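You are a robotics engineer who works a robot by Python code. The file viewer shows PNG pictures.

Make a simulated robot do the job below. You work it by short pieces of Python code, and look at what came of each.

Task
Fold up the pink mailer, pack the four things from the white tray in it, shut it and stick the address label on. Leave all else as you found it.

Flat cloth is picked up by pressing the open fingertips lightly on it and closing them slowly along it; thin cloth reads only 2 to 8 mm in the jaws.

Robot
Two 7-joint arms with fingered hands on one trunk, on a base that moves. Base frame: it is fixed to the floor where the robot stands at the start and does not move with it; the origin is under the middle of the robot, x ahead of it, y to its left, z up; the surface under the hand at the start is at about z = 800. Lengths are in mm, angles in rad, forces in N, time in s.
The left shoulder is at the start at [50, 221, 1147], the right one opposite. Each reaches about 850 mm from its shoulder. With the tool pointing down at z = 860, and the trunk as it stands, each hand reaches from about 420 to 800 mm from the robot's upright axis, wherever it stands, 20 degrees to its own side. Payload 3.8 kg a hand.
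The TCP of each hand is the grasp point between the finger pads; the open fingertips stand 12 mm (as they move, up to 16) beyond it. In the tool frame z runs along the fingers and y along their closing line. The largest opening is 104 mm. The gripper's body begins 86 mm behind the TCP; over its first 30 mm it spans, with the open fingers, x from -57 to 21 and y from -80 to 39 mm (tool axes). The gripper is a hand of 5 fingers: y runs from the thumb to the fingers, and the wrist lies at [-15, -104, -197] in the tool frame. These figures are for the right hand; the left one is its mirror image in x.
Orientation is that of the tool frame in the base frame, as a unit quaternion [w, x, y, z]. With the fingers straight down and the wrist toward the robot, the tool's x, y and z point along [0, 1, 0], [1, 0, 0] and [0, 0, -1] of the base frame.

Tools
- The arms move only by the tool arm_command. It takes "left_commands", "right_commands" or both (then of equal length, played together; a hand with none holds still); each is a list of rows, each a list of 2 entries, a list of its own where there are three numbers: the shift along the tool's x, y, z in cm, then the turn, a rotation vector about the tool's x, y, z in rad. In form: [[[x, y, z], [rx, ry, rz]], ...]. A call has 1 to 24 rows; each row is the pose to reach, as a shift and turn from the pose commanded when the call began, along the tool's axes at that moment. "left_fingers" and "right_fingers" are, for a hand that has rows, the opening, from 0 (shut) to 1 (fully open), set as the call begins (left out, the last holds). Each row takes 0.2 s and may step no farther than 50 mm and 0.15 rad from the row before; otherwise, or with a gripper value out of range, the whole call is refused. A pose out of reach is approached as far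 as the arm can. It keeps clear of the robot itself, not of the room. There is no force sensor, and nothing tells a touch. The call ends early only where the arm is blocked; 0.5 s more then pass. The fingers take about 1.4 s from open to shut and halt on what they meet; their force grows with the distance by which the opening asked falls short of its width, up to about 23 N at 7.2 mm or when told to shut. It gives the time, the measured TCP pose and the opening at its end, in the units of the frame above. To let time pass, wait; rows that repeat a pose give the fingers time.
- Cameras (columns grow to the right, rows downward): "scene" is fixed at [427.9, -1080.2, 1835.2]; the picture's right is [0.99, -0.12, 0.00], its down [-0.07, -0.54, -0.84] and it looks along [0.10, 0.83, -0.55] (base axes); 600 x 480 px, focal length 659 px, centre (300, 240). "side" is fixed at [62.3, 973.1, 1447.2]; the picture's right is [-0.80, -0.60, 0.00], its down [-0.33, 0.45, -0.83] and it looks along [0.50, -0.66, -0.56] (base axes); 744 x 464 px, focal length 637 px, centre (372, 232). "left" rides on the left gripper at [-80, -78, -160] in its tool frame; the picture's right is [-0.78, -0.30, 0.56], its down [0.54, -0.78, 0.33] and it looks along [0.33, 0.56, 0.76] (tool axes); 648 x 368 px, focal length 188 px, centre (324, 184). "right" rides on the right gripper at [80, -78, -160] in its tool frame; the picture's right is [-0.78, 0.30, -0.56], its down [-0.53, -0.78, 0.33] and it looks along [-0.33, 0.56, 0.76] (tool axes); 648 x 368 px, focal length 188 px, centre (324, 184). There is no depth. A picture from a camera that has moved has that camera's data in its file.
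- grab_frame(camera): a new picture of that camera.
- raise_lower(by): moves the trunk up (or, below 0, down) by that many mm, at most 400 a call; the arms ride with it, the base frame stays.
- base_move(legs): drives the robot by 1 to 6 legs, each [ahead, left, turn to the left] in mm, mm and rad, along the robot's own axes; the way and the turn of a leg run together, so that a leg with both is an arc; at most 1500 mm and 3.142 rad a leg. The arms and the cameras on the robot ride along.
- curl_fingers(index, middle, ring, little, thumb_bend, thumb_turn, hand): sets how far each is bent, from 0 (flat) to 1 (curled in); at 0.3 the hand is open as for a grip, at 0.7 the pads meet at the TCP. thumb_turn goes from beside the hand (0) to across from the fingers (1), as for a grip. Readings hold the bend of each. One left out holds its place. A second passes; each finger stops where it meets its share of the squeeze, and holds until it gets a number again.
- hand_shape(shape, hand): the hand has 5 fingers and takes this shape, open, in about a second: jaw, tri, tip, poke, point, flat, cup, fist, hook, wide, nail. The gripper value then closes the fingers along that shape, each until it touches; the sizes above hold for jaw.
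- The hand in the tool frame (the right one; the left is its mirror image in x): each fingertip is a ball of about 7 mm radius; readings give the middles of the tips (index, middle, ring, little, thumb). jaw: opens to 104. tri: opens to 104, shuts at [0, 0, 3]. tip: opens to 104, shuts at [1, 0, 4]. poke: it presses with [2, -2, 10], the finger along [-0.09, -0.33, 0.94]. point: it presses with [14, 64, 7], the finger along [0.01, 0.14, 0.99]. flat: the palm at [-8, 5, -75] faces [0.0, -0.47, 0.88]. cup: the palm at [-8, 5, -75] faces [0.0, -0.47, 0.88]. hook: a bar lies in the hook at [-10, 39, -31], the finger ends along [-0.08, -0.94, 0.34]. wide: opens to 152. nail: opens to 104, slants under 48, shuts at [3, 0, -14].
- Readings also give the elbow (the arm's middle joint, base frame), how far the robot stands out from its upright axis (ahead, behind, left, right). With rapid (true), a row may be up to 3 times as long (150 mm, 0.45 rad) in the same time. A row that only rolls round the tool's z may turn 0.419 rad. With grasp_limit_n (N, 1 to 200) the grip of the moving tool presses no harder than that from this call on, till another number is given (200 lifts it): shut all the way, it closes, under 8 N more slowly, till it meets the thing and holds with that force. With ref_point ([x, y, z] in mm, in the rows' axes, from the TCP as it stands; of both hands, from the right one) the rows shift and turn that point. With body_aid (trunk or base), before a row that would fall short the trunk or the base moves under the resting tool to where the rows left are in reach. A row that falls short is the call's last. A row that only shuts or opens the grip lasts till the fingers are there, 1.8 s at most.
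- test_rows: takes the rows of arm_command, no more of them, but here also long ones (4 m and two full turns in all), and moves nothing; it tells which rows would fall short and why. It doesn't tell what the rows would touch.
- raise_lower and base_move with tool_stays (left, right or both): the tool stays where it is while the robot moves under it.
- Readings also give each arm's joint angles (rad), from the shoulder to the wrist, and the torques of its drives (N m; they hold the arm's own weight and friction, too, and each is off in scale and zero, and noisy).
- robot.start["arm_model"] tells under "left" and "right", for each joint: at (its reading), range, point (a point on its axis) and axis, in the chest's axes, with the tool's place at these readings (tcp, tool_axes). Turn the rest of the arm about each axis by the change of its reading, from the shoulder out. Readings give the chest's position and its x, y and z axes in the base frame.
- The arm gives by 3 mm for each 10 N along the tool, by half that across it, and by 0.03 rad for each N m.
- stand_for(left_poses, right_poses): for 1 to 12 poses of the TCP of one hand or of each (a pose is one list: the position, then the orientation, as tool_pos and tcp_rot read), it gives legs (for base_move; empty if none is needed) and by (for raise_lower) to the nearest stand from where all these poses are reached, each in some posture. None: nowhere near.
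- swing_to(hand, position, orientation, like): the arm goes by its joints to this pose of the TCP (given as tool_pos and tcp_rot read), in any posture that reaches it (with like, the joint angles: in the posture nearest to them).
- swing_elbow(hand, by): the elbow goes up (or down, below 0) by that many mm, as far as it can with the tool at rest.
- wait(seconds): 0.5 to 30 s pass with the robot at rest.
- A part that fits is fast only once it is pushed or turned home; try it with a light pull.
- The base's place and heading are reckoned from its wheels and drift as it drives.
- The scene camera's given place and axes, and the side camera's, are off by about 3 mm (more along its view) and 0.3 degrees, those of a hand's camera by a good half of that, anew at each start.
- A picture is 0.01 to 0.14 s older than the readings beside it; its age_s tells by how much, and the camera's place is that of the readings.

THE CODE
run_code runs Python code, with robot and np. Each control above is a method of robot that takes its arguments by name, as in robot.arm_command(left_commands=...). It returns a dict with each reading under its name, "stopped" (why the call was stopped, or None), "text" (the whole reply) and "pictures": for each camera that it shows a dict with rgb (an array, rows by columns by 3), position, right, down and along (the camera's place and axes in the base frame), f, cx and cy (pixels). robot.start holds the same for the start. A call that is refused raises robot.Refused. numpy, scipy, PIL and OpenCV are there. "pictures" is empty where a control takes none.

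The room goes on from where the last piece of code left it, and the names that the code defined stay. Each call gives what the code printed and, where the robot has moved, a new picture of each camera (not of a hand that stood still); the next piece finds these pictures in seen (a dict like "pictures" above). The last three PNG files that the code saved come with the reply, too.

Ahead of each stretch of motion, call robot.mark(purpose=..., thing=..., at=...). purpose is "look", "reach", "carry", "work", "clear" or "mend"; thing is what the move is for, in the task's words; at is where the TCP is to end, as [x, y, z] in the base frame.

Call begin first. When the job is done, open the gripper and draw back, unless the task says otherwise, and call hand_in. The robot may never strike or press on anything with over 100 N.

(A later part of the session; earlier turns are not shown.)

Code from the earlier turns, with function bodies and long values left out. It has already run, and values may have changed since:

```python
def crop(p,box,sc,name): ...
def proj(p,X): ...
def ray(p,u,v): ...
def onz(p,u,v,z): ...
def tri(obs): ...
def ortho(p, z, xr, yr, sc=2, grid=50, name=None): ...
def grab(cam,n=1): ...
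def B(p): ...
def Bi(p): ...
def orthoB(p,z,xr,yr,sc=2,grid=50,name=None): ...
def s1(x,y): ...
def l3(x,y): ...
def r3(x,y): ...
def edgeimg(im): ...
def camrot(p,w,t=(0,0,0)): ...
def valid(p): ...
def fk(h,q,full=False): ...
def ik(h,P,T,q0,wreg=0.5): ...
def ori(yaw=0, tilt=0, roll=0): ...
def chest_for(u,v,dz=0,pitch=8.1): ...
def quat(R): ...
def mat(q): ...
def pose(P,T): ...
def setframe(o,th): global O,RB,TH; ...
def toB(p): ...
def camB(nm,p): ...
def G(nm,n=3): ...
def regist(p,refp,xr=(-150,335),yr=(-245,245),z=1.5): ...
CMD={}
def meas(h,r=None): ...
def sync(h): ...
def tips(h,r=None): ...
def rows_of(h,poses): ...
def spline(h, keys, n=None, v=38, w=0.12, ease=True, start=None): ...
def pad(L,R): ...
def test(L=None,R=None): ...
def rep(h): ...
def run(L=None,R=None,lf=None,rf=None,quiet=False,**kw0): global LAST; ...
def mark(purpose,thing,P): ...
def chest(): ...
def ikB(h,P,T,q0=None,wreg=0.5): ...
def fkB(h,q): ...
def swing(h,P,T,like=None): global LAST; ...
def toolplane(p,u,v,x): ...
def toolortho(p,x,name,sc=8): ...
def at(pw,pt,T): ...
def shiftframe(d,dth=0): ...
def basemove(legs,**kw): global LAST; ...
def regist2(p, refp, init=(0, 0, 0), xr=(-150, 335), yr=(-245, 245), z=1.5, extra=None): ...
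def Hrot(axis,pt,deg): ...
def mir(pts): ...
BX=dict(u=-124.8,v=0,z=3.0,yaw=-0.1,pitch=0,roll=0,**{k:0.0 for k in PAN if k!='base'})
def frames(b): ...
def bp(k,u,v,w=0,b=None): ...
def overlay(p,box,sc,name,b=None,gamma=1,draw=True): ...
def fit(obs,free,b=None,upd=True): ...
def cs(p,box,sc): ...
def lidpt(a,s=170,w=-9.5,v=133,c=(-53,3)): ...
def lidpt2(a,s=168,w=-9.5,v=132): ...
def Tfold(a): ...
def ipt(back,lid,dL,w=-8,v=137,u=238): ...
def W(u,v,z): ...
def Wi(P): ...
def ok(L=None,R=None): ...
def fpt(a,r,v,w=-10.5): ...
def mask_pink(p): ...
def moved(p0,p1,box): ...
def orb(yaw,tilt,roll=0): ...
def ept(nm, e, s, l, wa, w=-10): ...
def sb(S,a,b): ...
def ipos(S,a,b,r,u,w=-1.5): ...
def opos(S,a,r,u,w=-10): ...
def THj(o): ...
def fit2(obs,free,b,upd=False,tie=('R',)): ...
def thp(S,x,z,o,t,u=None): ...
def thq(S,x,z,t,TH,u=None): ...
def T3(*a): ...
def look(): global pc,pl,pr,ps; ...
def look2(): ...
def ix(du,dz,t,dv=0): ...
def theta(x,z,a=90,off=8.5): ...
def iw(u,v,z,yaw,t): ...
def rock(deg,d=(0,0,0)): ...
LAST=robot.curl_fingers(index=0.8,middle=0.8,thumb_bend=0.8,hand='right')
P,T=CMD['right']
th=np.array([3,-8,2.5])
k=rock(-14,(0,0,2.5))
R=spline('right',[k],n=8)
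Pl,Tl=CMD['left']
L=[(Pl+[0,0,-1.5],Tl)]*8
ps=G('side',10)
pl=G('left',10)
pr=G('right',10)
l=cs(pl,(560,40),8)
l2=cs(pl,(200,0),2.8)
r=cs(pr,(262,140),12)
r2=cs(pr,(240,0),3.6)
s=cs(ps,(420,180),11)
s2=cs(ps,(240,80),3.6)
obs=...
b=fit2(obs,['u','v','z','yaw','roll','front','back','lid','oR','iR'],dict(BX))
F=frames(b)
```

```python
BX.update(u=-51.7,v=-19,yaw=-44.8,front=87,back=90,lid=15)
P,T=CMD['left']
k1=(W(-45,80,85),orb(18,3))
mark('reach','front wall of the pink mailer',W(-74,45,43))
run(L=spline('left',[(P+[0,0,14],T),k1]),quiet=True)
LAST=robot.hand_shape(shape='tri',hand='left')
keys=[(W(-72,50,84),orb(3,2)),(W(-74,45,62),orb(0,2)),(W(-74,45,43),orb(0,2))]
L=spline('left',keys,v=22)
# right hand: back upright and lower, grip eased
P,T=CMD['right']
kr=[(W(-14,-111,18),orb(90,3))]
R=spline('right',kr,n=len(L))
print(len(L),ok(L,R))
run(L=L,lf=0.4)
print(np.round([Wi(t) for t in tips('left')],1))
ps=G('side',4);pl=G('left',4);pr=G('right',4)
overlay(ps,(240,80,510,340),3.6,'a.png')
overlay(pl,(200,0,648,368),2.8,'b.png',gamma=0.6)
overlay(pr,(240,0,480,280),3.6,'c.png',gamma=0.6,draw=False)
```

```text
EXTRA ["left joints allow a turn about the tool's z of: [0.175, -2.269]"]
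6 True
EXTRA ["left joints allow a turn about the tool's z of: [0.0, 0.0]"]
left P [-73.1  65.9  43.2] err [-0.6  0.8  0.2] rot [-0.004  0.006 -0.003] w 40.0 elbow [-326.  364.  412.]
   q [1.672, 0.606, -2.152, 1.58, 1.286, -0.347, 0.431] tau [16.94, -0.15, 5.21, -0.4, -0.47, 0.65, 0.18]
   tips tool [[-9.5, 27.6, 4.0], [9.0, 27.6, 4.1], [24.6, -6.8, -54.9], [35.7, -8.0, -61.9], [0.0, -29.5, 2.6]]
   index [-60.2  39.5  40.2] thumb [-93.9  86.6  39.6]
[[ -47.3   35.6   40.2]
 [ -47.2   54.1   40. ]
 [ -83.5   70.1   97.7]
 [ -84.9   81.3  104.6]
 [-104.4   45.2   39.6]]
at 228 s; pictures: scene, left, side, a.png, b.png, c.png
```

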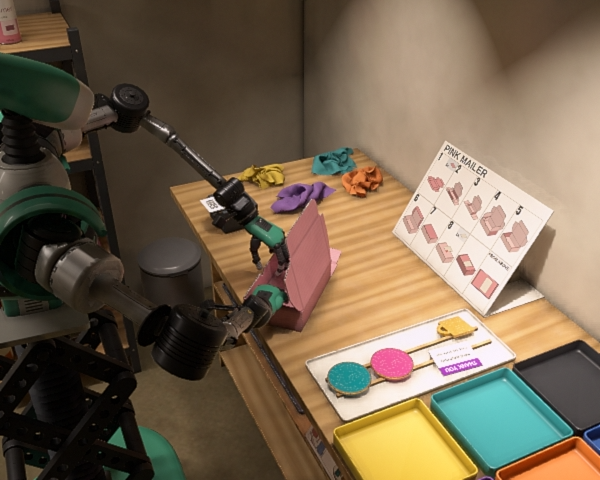

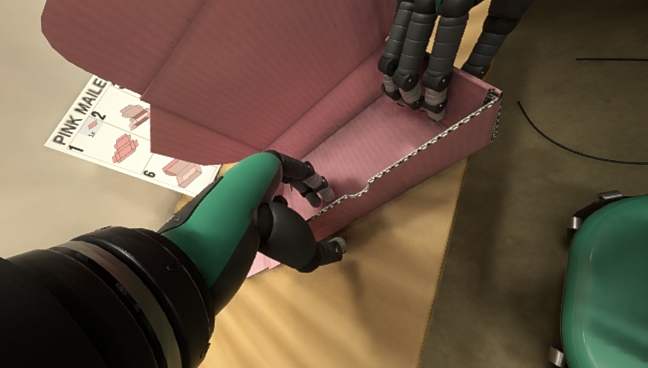

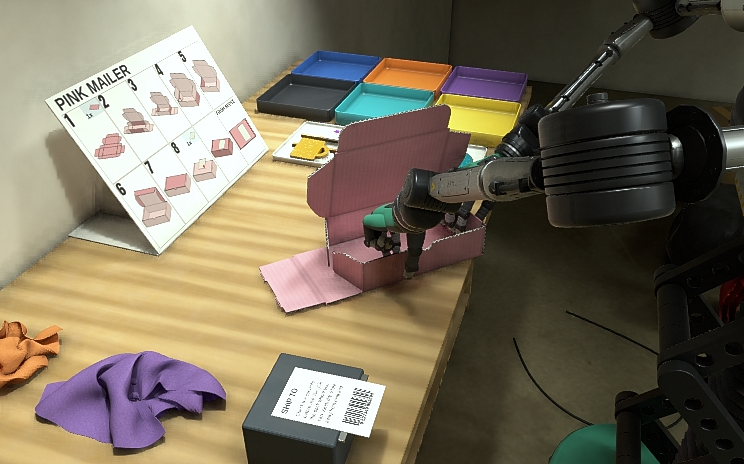

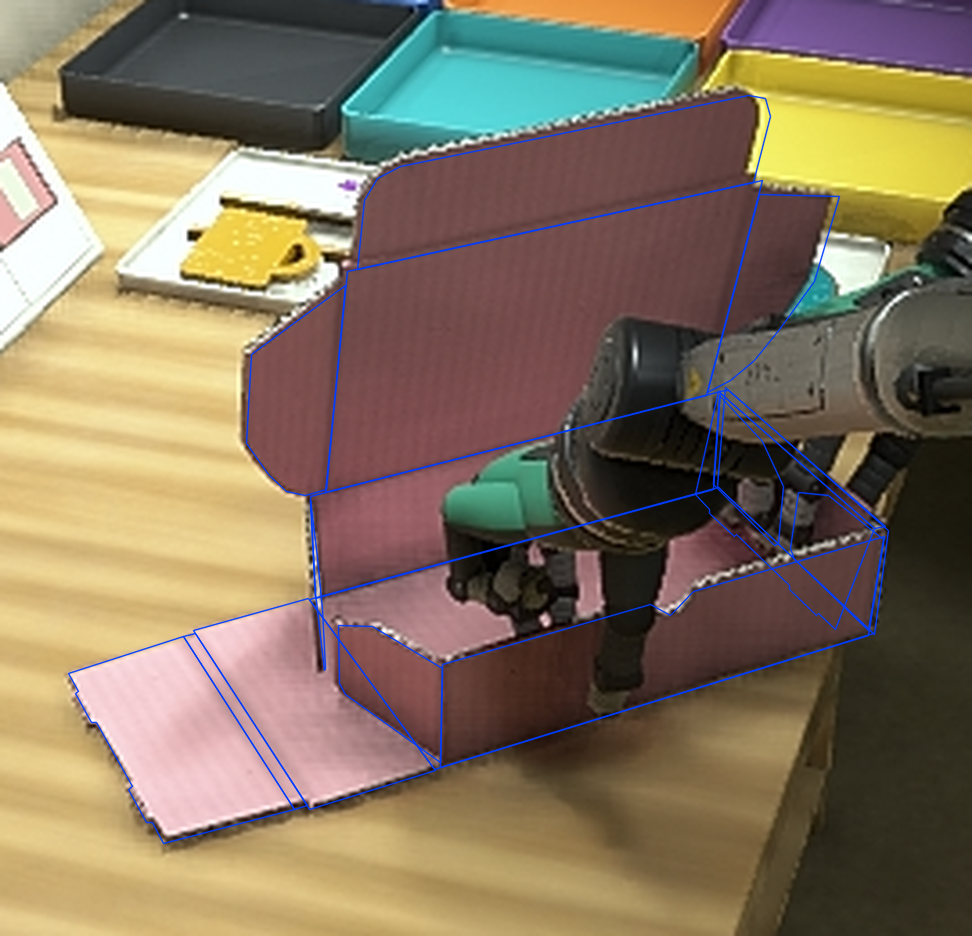

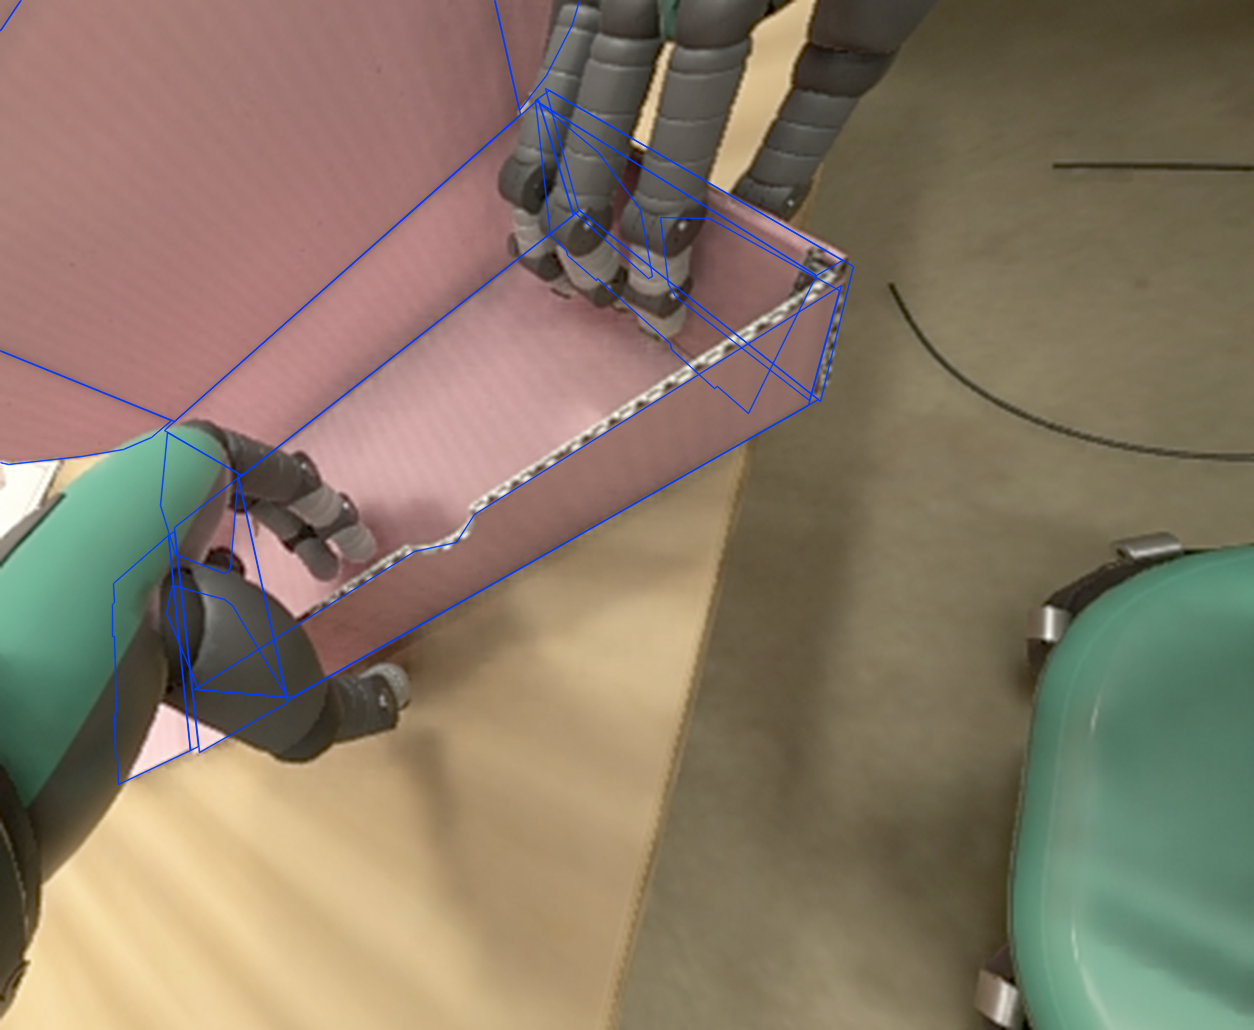

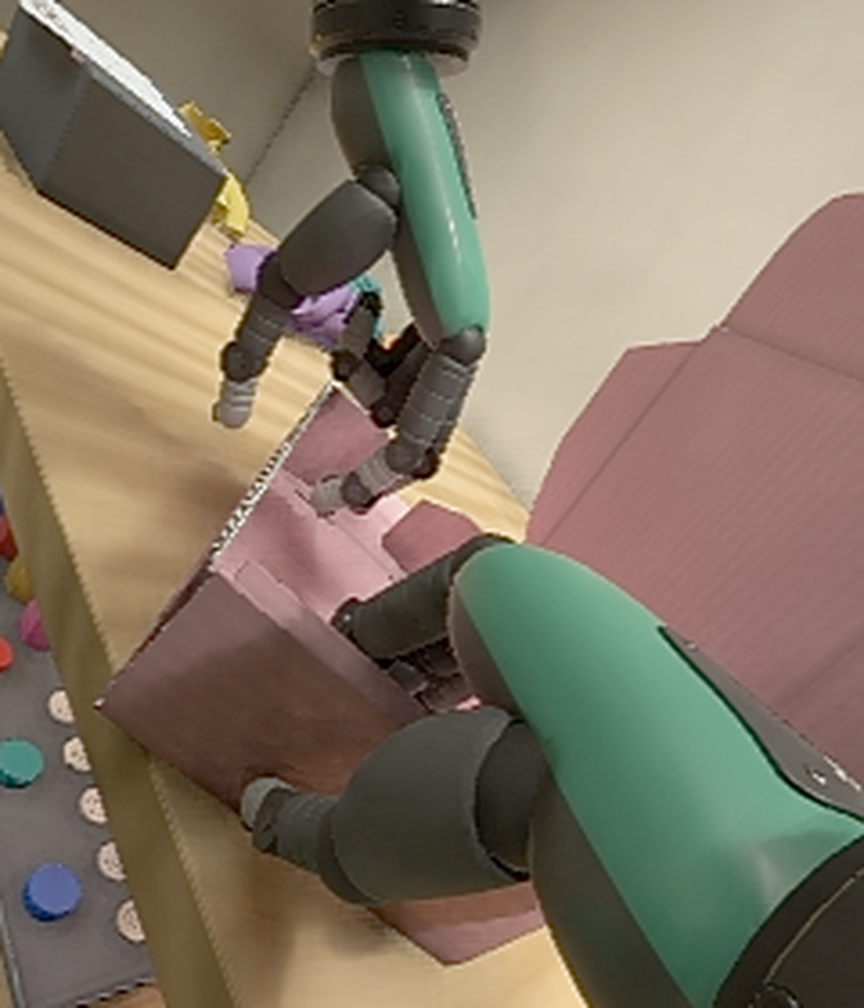

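```python
P,T=CMD['left']
mark('work','front wall of the pink mailer',P)
run(L=[(P+W(0.8,0,3)-W(0,0,3),T)]*3,lf=0,quiet=True)
P,T=CMD['left']
kr=[(W(-15,-112,22),orb(93,10)),(W(-13,-111,17.5),orb(90,2))]
R=spline('right',kr,w=0.09)
L=[(P+[0,0,-2.0],T)]*len(R)
mark('work','right inner wall of the pink mailer',kr[-1][0])
print(ok(L,R))
run(L=L,R=R,rf=0.29)
for h in ['left','right']: print(np.round([Wi(t) for t in tips(h)],1))
def look3():
    global ps,pl,pr
    ps=G('side',4);pl=G('left',4);pr=G('right',4)
    overlay(ps,(240,80,510,340),3.6,'a.png')
    overlay(pl,(350,10,530,170),6,'b.png',gamma=0.6,draw=False)
    overlay(pr,(240,60,480,280),4,'c.png',gamma=0.6,draw=False)
look3()
```

```text
EXTRA ["left joints allow a turn about the tool's z of: [0.0, 0.0]"]
True
EXTRA ["left joints allow a turn about the tool's z of: [0.0, 0.0]", "right joints allow a turn about the tool's z of: [2.793, -0.175]"]
left P [-73.   63.6  40.7] err [-1.  -0.9 -0.3] rot [-0.004  0.006 -0.003] w 0.0 elbow [-325.  359.  409.]
   q [1.665, 0.602, -2.15, 1.574, 1.278, -0.346, 0.438] tau [16.25, 0.27, 5.22, -1.16, -0.54, 0.42, 0.15]
   tips tool [[-9.3, 4.4, 2.9], [8.0, 5.1, 3.7], [25.2, -3.8, -66.0], [37.2, -6.4, -69.8], [-1.1, -7.5, 3.1]]
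   index [-76.4  53.8  38. ] thumb [-79.   68.   37.4]
right P [-140.1  -87.1   19.1] err [-0.9  1.5  1.6] rot [-0.    -0.004  0.001] w 34.4 elbow [-343. -402.  415.]
   q [1.702, 0.728, -2.276, 1.833, 0.714, -0.344, 0.956] tau [15.33, 0.86, 8.82, 0.68, -0.13, 0.24, 0.21]
   tips tool [[5.9, 22.4, 4.4], [-10.9, 22.9, 4.4], [-27.1, 34.1, -0.1], [-42.7, 43.3, -12.9], [-0.3, -23.8, 3.8]]
   index [-128.4  -66.9   15.5] thumb [-156.5 -104.1   14.4]
[[-68.8  34.3  38. ]
 [-68.1  51.6  37.1]
 [-79.2  69.3 106.4]
 [-81.9  81.3 110. ]
 [-80.7  42.5  37.4]]
[[ -20.7  -88.    15.5]
 [  -3.9  -87.5   15.6]
 [  12.3  -76.5   20.6]
 [  27.9  -67.7   33.8]
 [ -14.4 -134.2   14.4]]
at 232 s; pictures: scene, right, left, side, a.png, b.png, c.png
```

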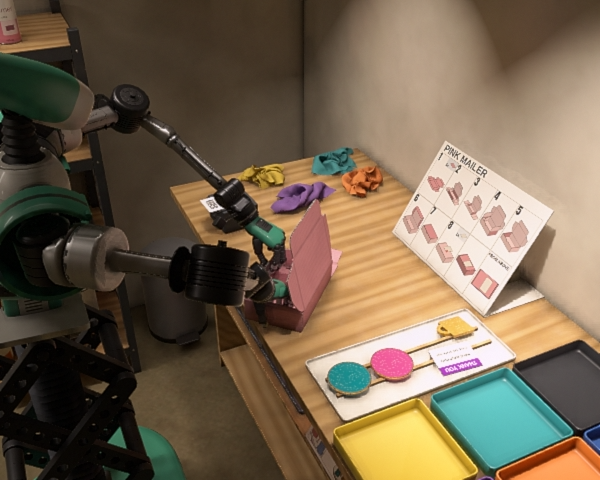

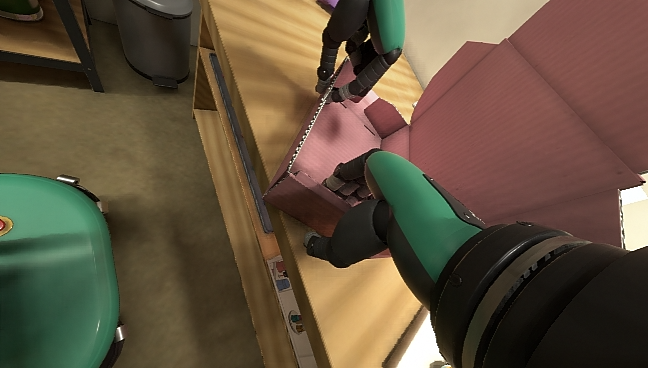

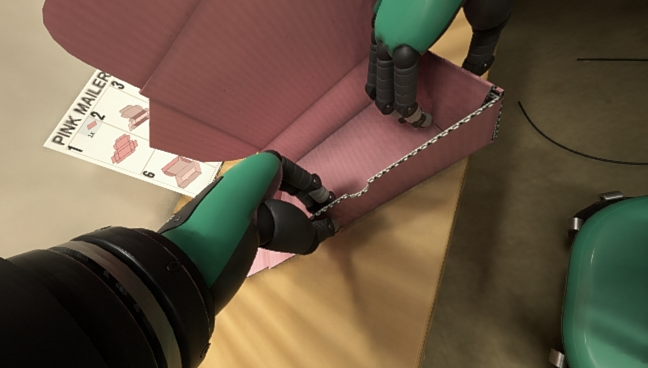

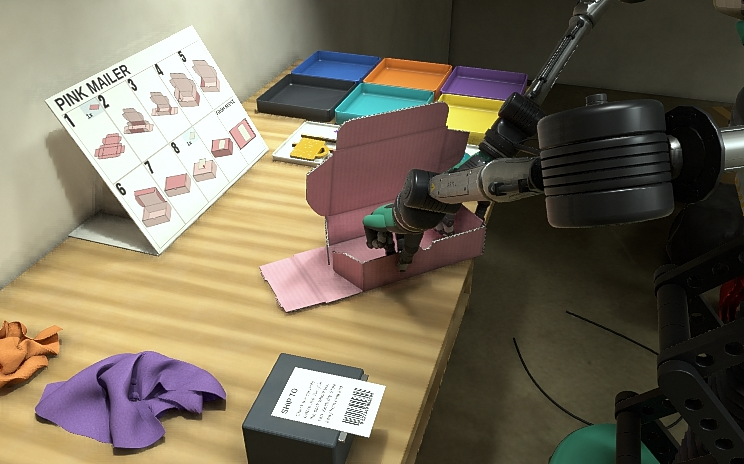

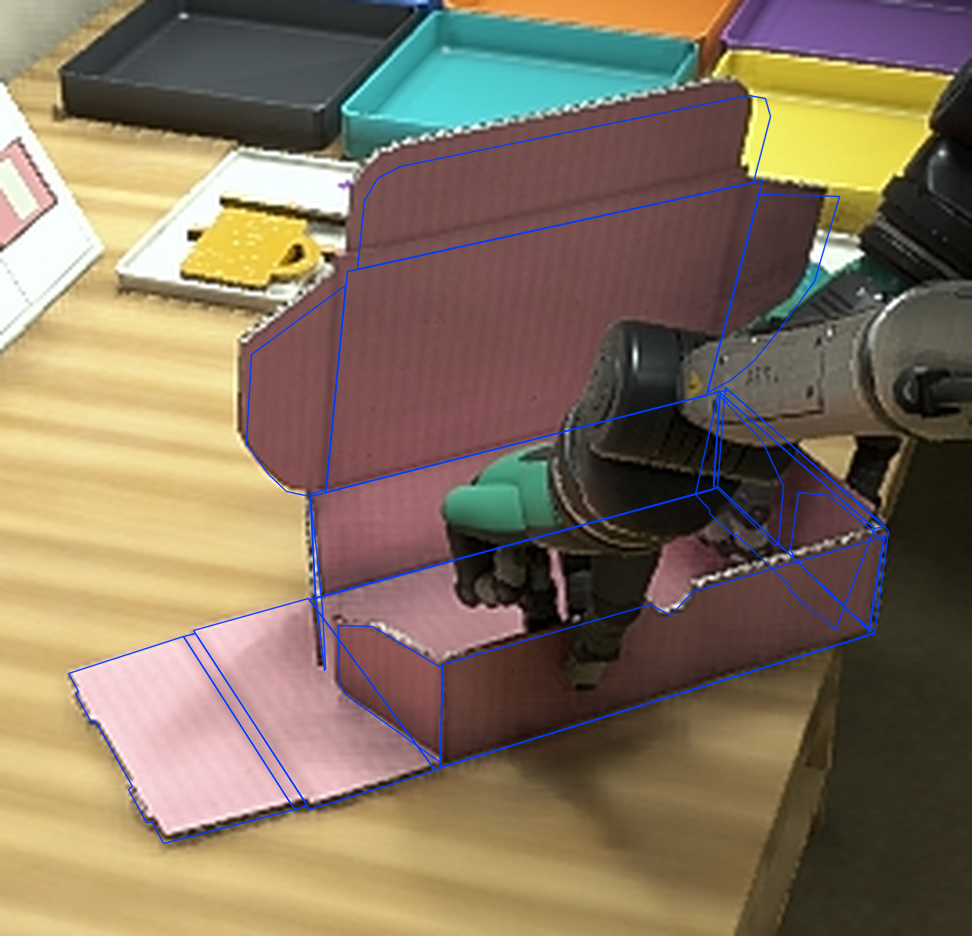

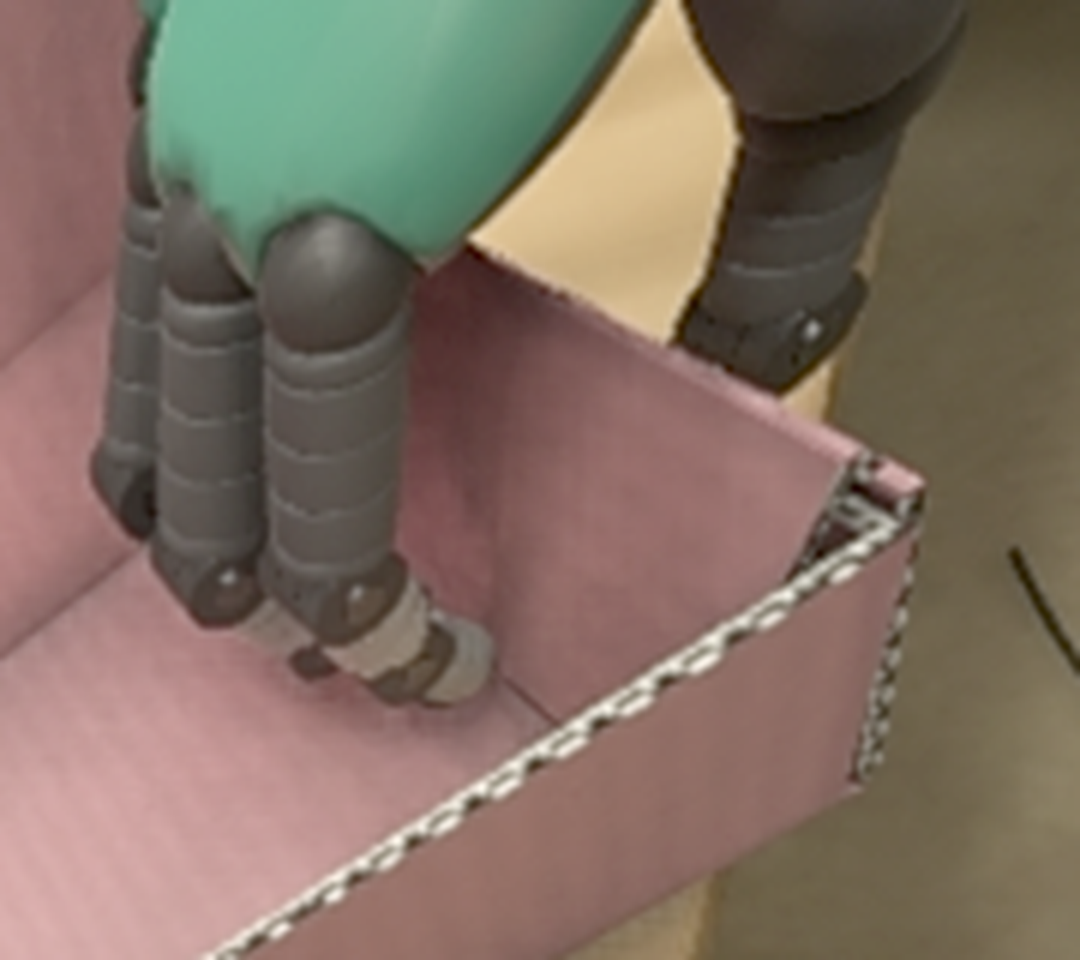

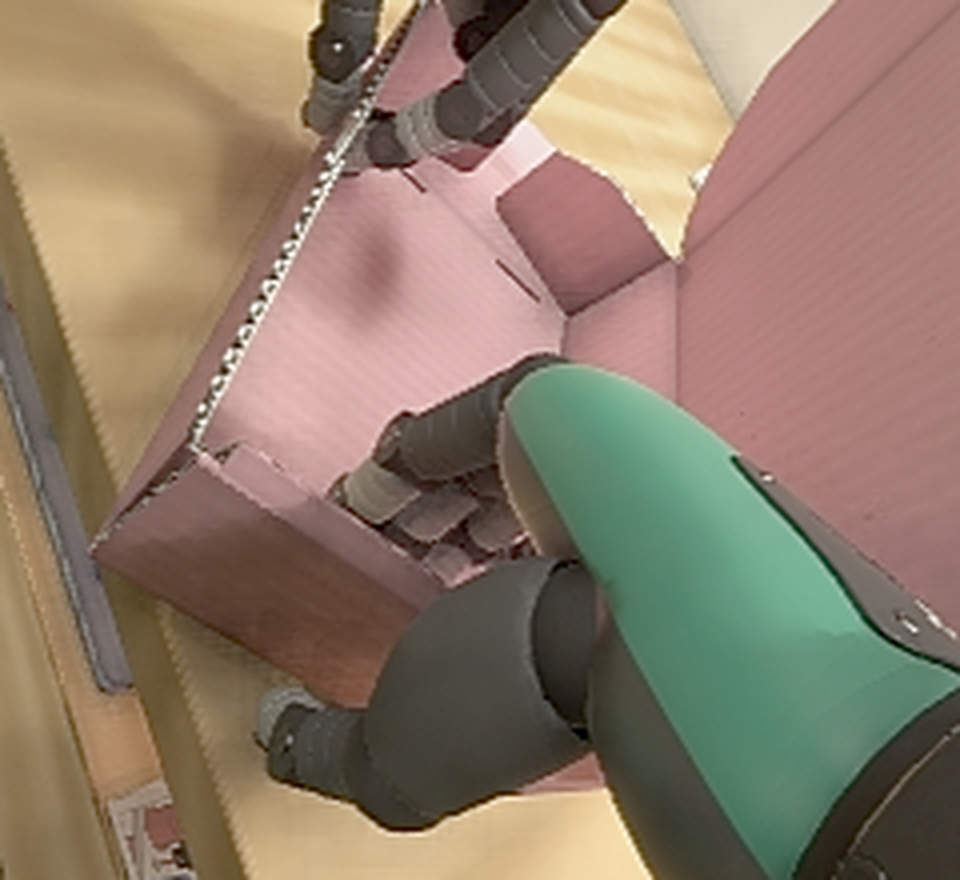

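```python
k=(W(-13,-124,17.5),orb(90,2))
R=spline('right',[k],n=5)
mark('work','right inner wall of the pink mailer',k[0]); print(ok(R=R))
run(R=R); rep('left')
for h in ['left','right']: print(np.round([Wi(t) for t in tips(h)],1))
look3()
```

```text
True
EXTRA ["right joints allow a turn about the tool's z of: [2.793, -0.175]"]
right P [-148.4  -95.8   18.9] err [-0.1  2.   1.4] rot [ 0.006 -0.006  0.004] w 32.9 elbow [-354. -412.  410.]
   q [1.672, 0.784, -2.244, 1.868, 0.705, -0.361, 0.911] tau [14.33, 2.2, 6.05, 0.01, 0.03, -0.27, 0.06]
   tips tool [[5.7, 24.1, 4.4], [-11.2, 24.4, 3.7], [-28.0, 22.0, -0.1], [-42.6, 25.7, -11.6], [0.4, -23.5, 3.3]]
   index [-135.4  -74.6   15.5] thumb [-165.  -112.2   14.6]
left P [-73.5  62.4  39.8] err [-1.5 -2.1 -1.2] rot [-0.005  0.001 -0.007] w 0.0 elbow [-325.  359.  409.]
   q [1.66, 0.599, -2.15, 1.574, 1.267, -0.344, 0.442] tau [17.83, 1.67, 4.65, -4.04, -1.06, -0.03, -0.12]
   tips tool [[-9.3, 4.4, 2.9], [8.0, 5.1, 3.7], [25.2, -3.8, -66.0], [37.2, -6.4, -69.8], [-1.1, -7.5, 3.1]]
   index [-76.9  52.7  37.1] thumb [-79.4  66.9  36.4]
[[-68.4  33.1  37.1]
 [-67.5  50.4  36.3]
 [-78.9  67.9 105.5]
 [-81.5  80.  109.2]
 [-80.2  41.4  36.4]]
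[[ -20.2  -98.4   15.5]
 [  -3.3  -98.1   16.3]
 [  13.5 -100.6   20. ]
 [  28.1  -97.3   31.6]
 [ -14.8 -146.    14.6]]
at 233 s; pictures: scene, right, side, a.png, b.png, c.png
```

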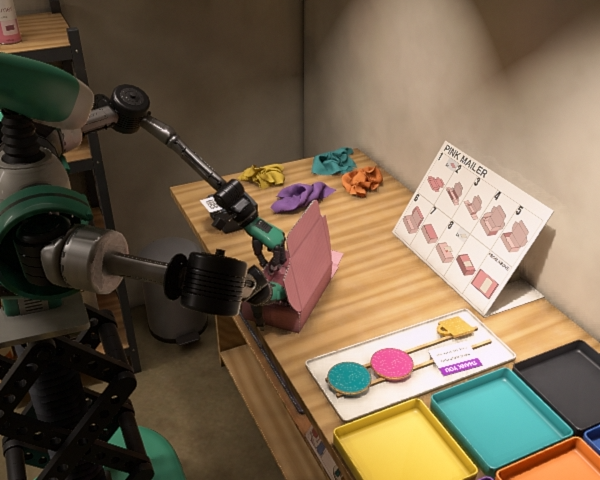

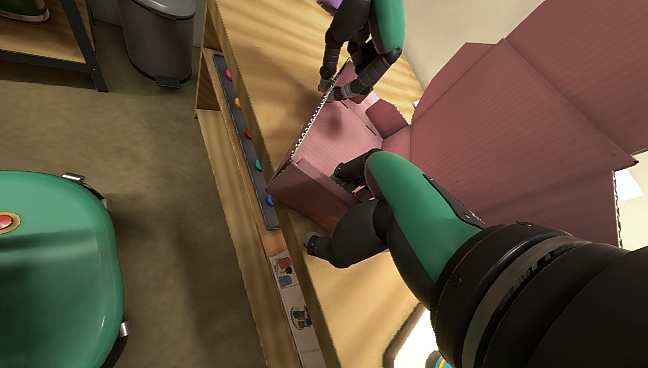

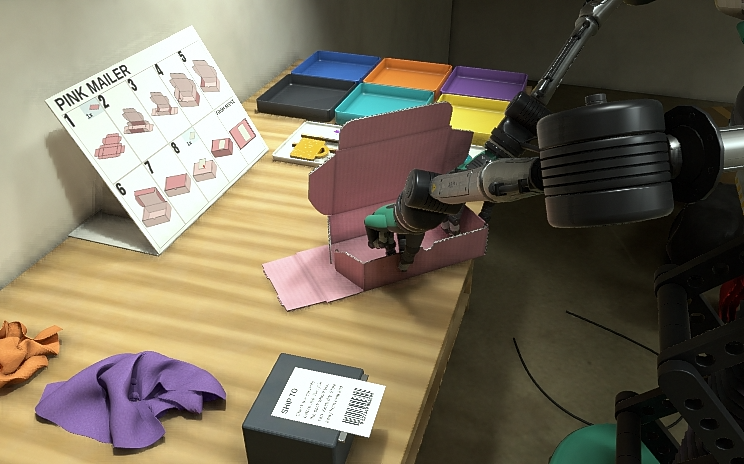

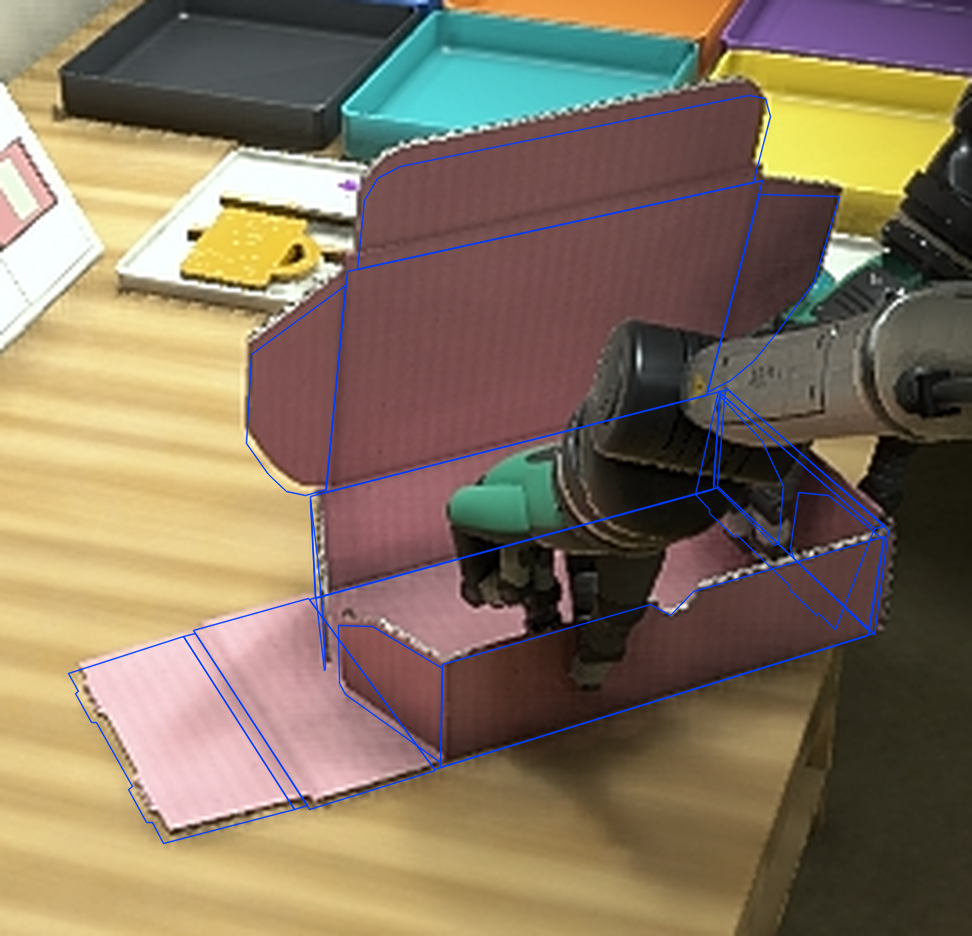

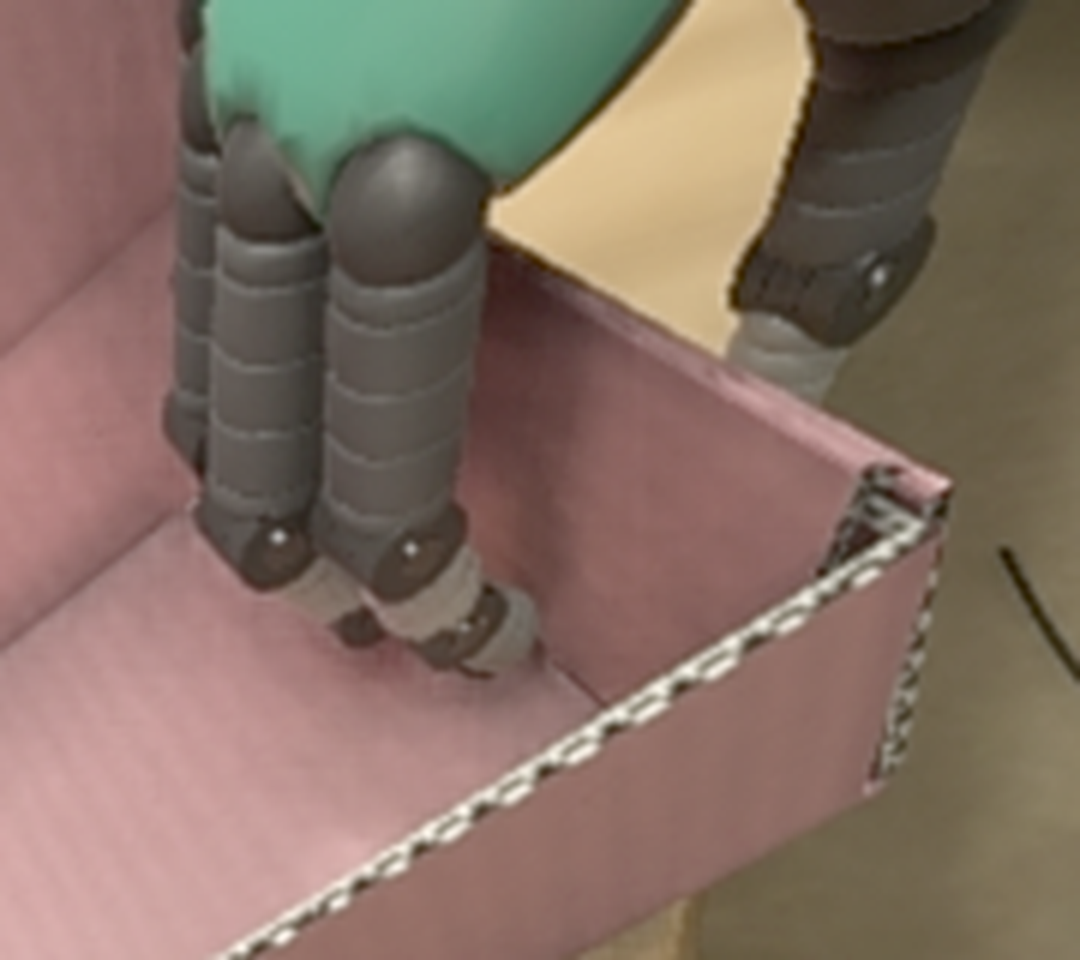

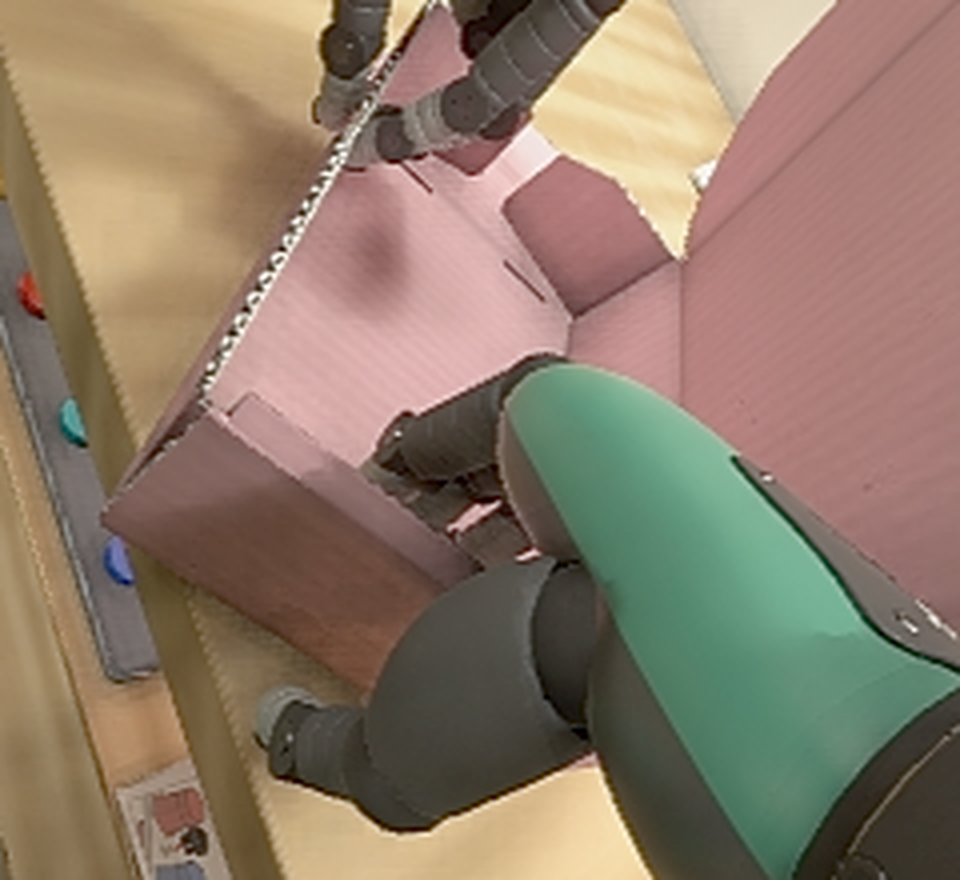

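```python
k=(W(-13,-133,17.5),orb(90,2))
R=spline('right',[k],n=4)
mark('work','right inner wall of the pink mailer',k[0]); print(ok(R=R))
run(R=R); rep('left')
for h in ['left','right']: print(np.round([Wi(t) for t in tips(h)],1))
look3()
```

```text
True
EXTRA ["right joints allow a turn about the tool's z of: [2.793, -0.175]"]
right P [-155.1 -100.3   20.1] err [-0.5  3.9  2.6] rot [ 0.005 -0.     0.004] w 32.6 elbow [-355. -416.  412.]
   q [1.676, 0.806, -2.253, 1.888, 0.705, -0.358, 0.904] tau [13.35, 3.24, 3.11, -0.26, 0.19, -1.01, -0.01]
   tips tool [[5.7, 24.1, 4.4], [-11.6, 22.7, 4.1], [-28.0, 22.0, -0.1], [-42.6, 25.7, -11.6], [0.4, -23.5, 3.3]]
   index [-142.2  -79.    16.6] thumb [-171.8 -116.6   15.9]
left P [-75.3  60.8  40.8] err [-3.4 -3.7 -0.2] rot [-0.008  0.006 -0.012] w 0.0 elbow [-322.  364.  412.]
   q [1.66, 0.597, -2.149, 1.578, 1.265, -0.344, 0.445] tau [18.82, 4.11, 3.93, -6.11, -1.57, -0.45, -0.38]
   tips tool [[-9.3, 4.4, 2.9], [9.4, 4.8, 4.0], [25.2, -3.8, -66.0], [37.2, -6.4, -69.8], [-1.1, -7.5, 3.1]]
   index [-78.8  51.1  38.2] thumb [-81.3  65.3  37.4]
[[-68.6  30.6  38.2]
 [-68.   49.3  36.9]
 [-78.9  65.9 106.4]
 [-81.5  78.  109.9]
 [-80.4  38.9  37.4]]
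[[ -21.9 -106.3   16.6]
 [  -4.6 -107.7   16.8]
 [  11.8 -108.5   21. ]
 [  26.4 -105.2   32.6]
 [ -16.5 -153.9   15.9]]
at 235 s; pictures: scene, right, side, a.png, b.png, c.png
```

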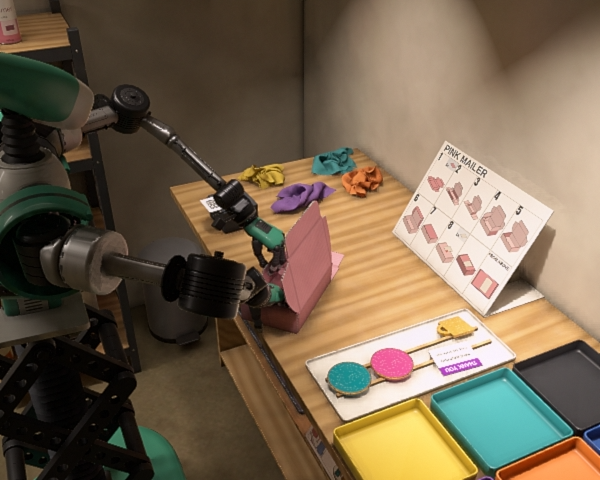

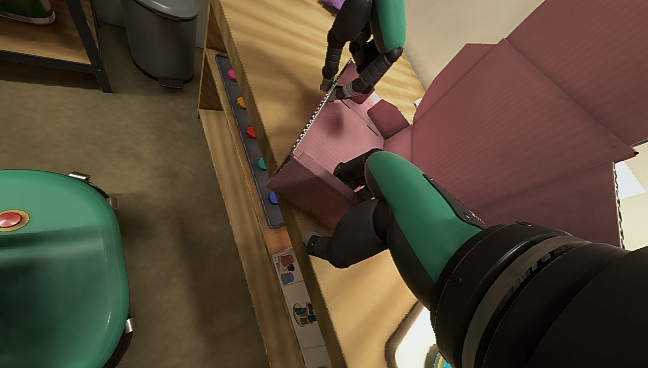

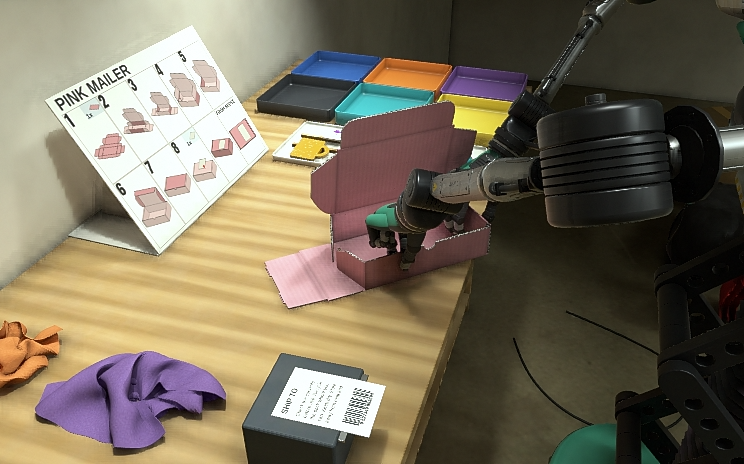

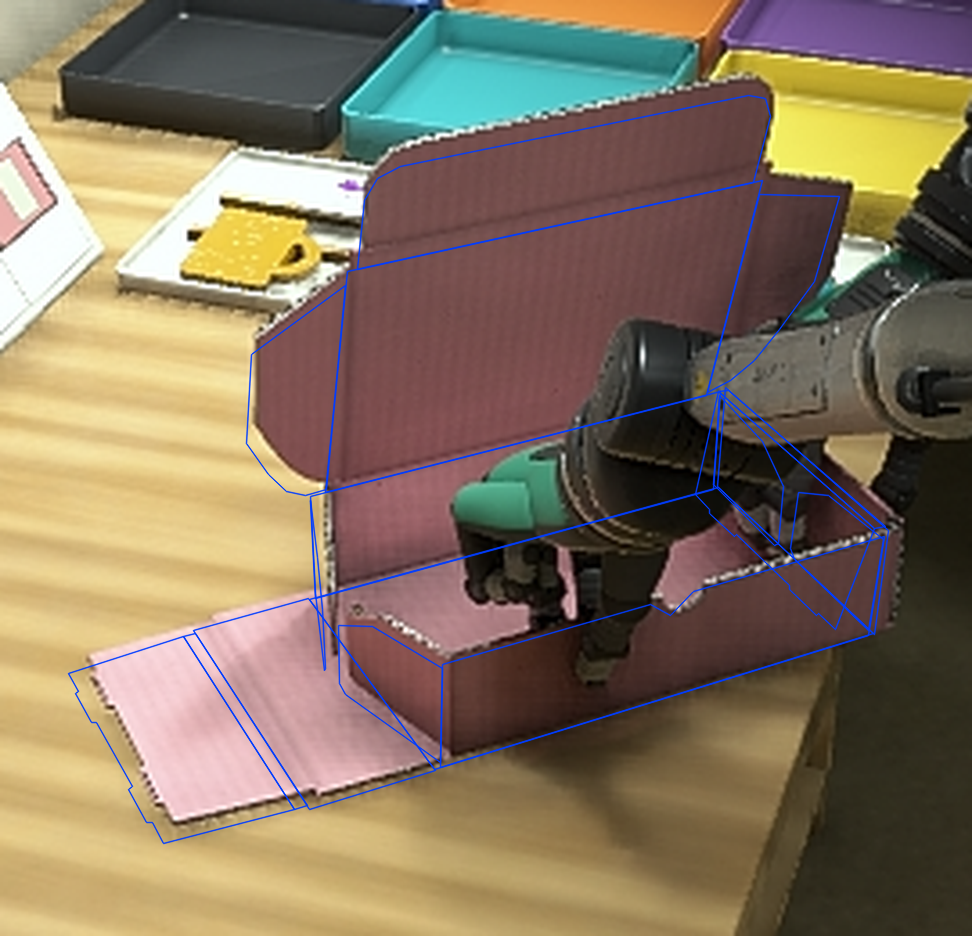

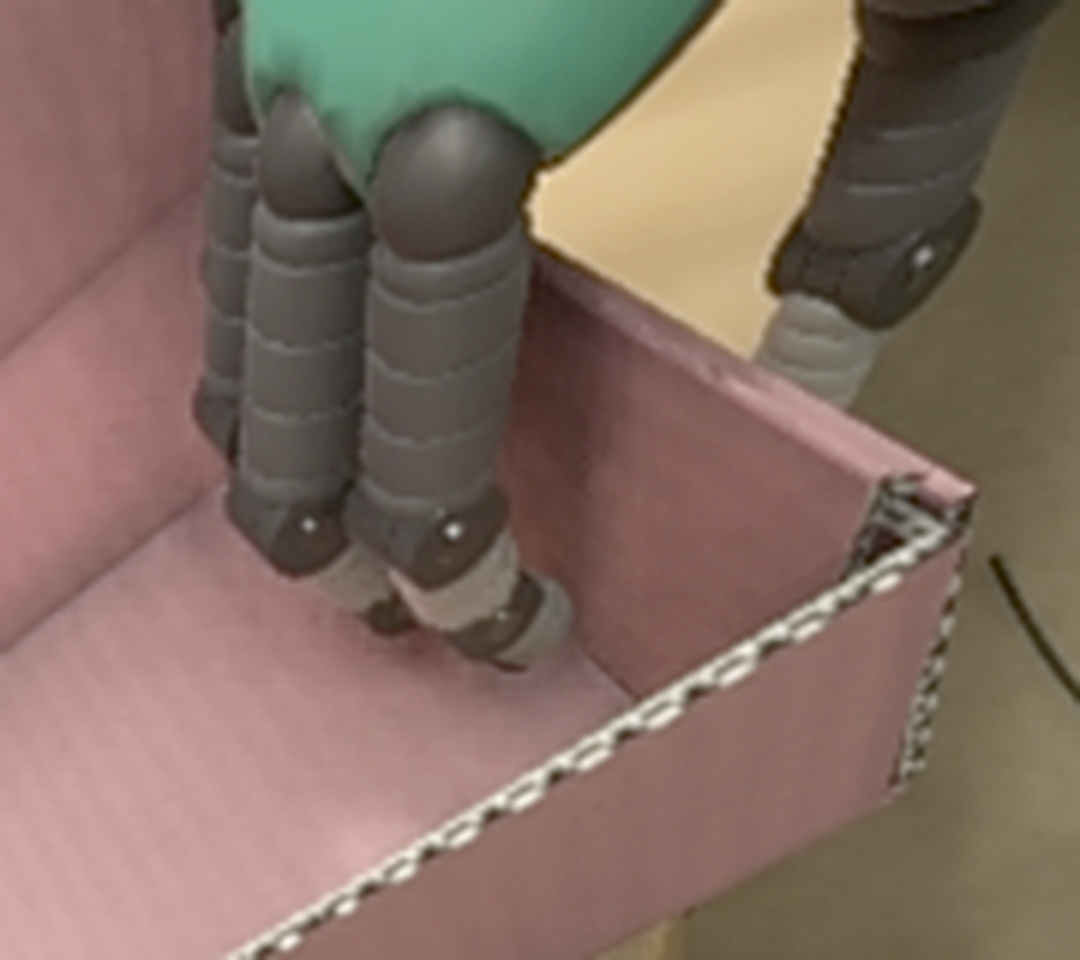

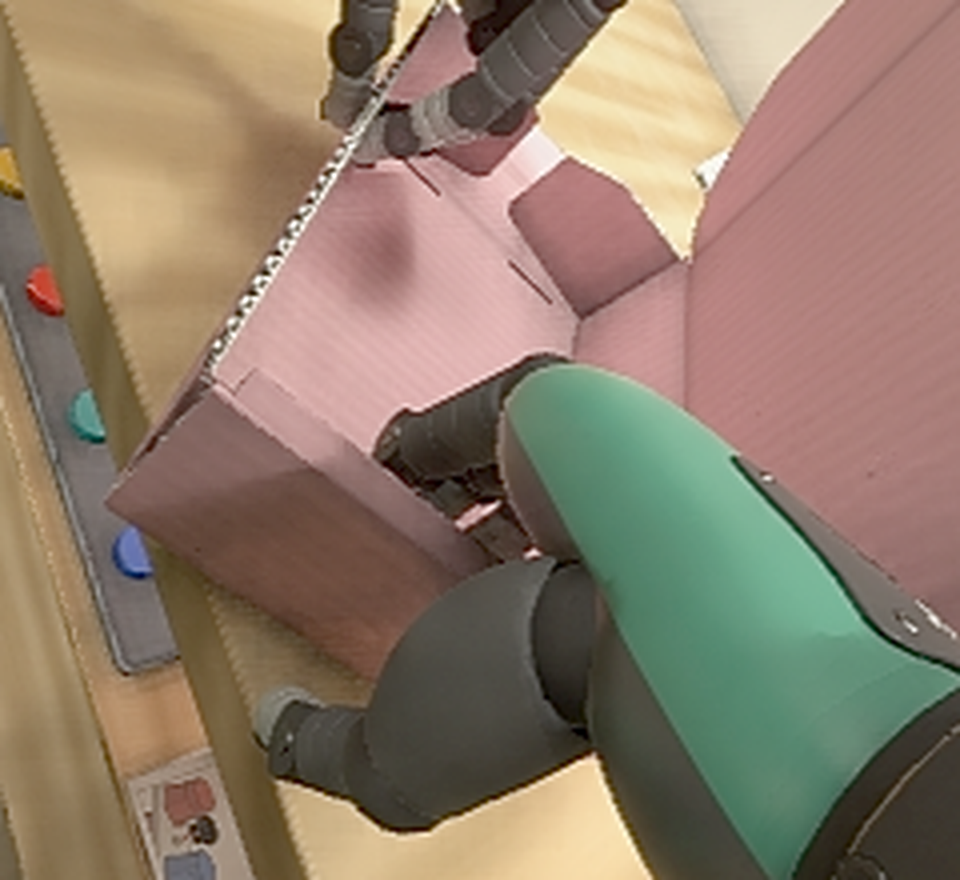

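```python
ps=G('side',8);pl=G('left',8);pr=G('right',8)
l=cs(pl,(350,10),6); r=cs(pr,(240,60),4); s=cs(ps,(240,80),3.6)
obs=[l(893,797,'base',-72,-116),l(972,490,'oR',-73,-176),l(880,478,'iR',-70,-182),l(945,528,'front',-131,-113),l(205,495,'iR',66,-240),
r(106,502,'base',-72,-116),r(216,384,'oR',-73,-176),r(254,367,'iR',-70,-182),r(509,260,'base',26,110),r(551,302,'base',50,110),r(408,162,'base',-50,110),r(440,194,'base',-26,110),r(686,260,'back',131,113),r(580,317,'base',72,113),
s(893,625,'base',-72,-116),s(900,525,'front',-131,-113),s(175,821,'iL',-66,240),s(87,657,'iL',66,240),s(453,657,'front',-131,113),s(450,756,'base',-72,116),s(257,340,'dL',247,155),s(852,183,'dR',247,-155)]
b=fit2(obs,['u','v','z','yaw','roll','pitch','front','back','lid','oR','iR'],dict(BX))
F=frames(b); 
def Wb(P,b): return (np.linalg.inv(frames(b)['base'])@np.r_[P,1])[:3]+[0,0,3]
for q in [(66,-240),(-70,-182)]: print(q,np.round(Wb(bp('iR',*q,0,b),b),1))
for t in tips('right'): print(np.round(Wb(t,b),1))
for t in tips('left'): print(np.round(Wb(t,b),1))
overlay(pl,(350,10,530,170),6,'b.png',b,gamma=0.6)
overlay(pl,(470,70,520,120),18,'a.png',b,gamma=0.6,draw=False)
```

```text
{'u': -59.2, 'v': -24.0, 'z': 5.3, 'yaw': -47.0, 'roll': -0.7, 'pitch': -2.1, 'front': 86.2, 'back': 89.3, 'lid': 14.6, 'oR': 89.5, 'iR': 72.2} res [1.0, 0.1, -1.1, -1.1, 0.5, 2.7, 0.7, 0.0, -0.6, -4.4, 0.2, -0.7, 1.6, 0.5, -0.7, 1.3, 1.2, 1.6, -1.0, -0.4, -2.3, -3.3, -0.7, -1.6, 0.7, -0.4, -0.9, 2.4, -0.3, 0.2, 0.0, 0.4, -0.9, 1.1, 0.3, 1.9, -1.0, -2.1, -1.7, -0.2, 0.3, -0.8, 0.2, 0.8]
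(66, -240) [ 66.  -76.6  18.1]
(-70, -182) [ -70.  -110.8   64.9]
[-16.9 -98.3  12.5]
[  0.4 -99.   13.3]
[ 16.7 -99.2  18. ]
[ 30.8 -95.5  30.2]
[  -9.6 -145.6   11.4]
[-69.4  36.5  33.7]
[-69.4  55.2  32.7]
[-83.6  70.6 101.9]
[-86.7  82.5 105.5]
[-81.5  44.4  32.7]
at 235 s; pictures: b.png, a.png
```

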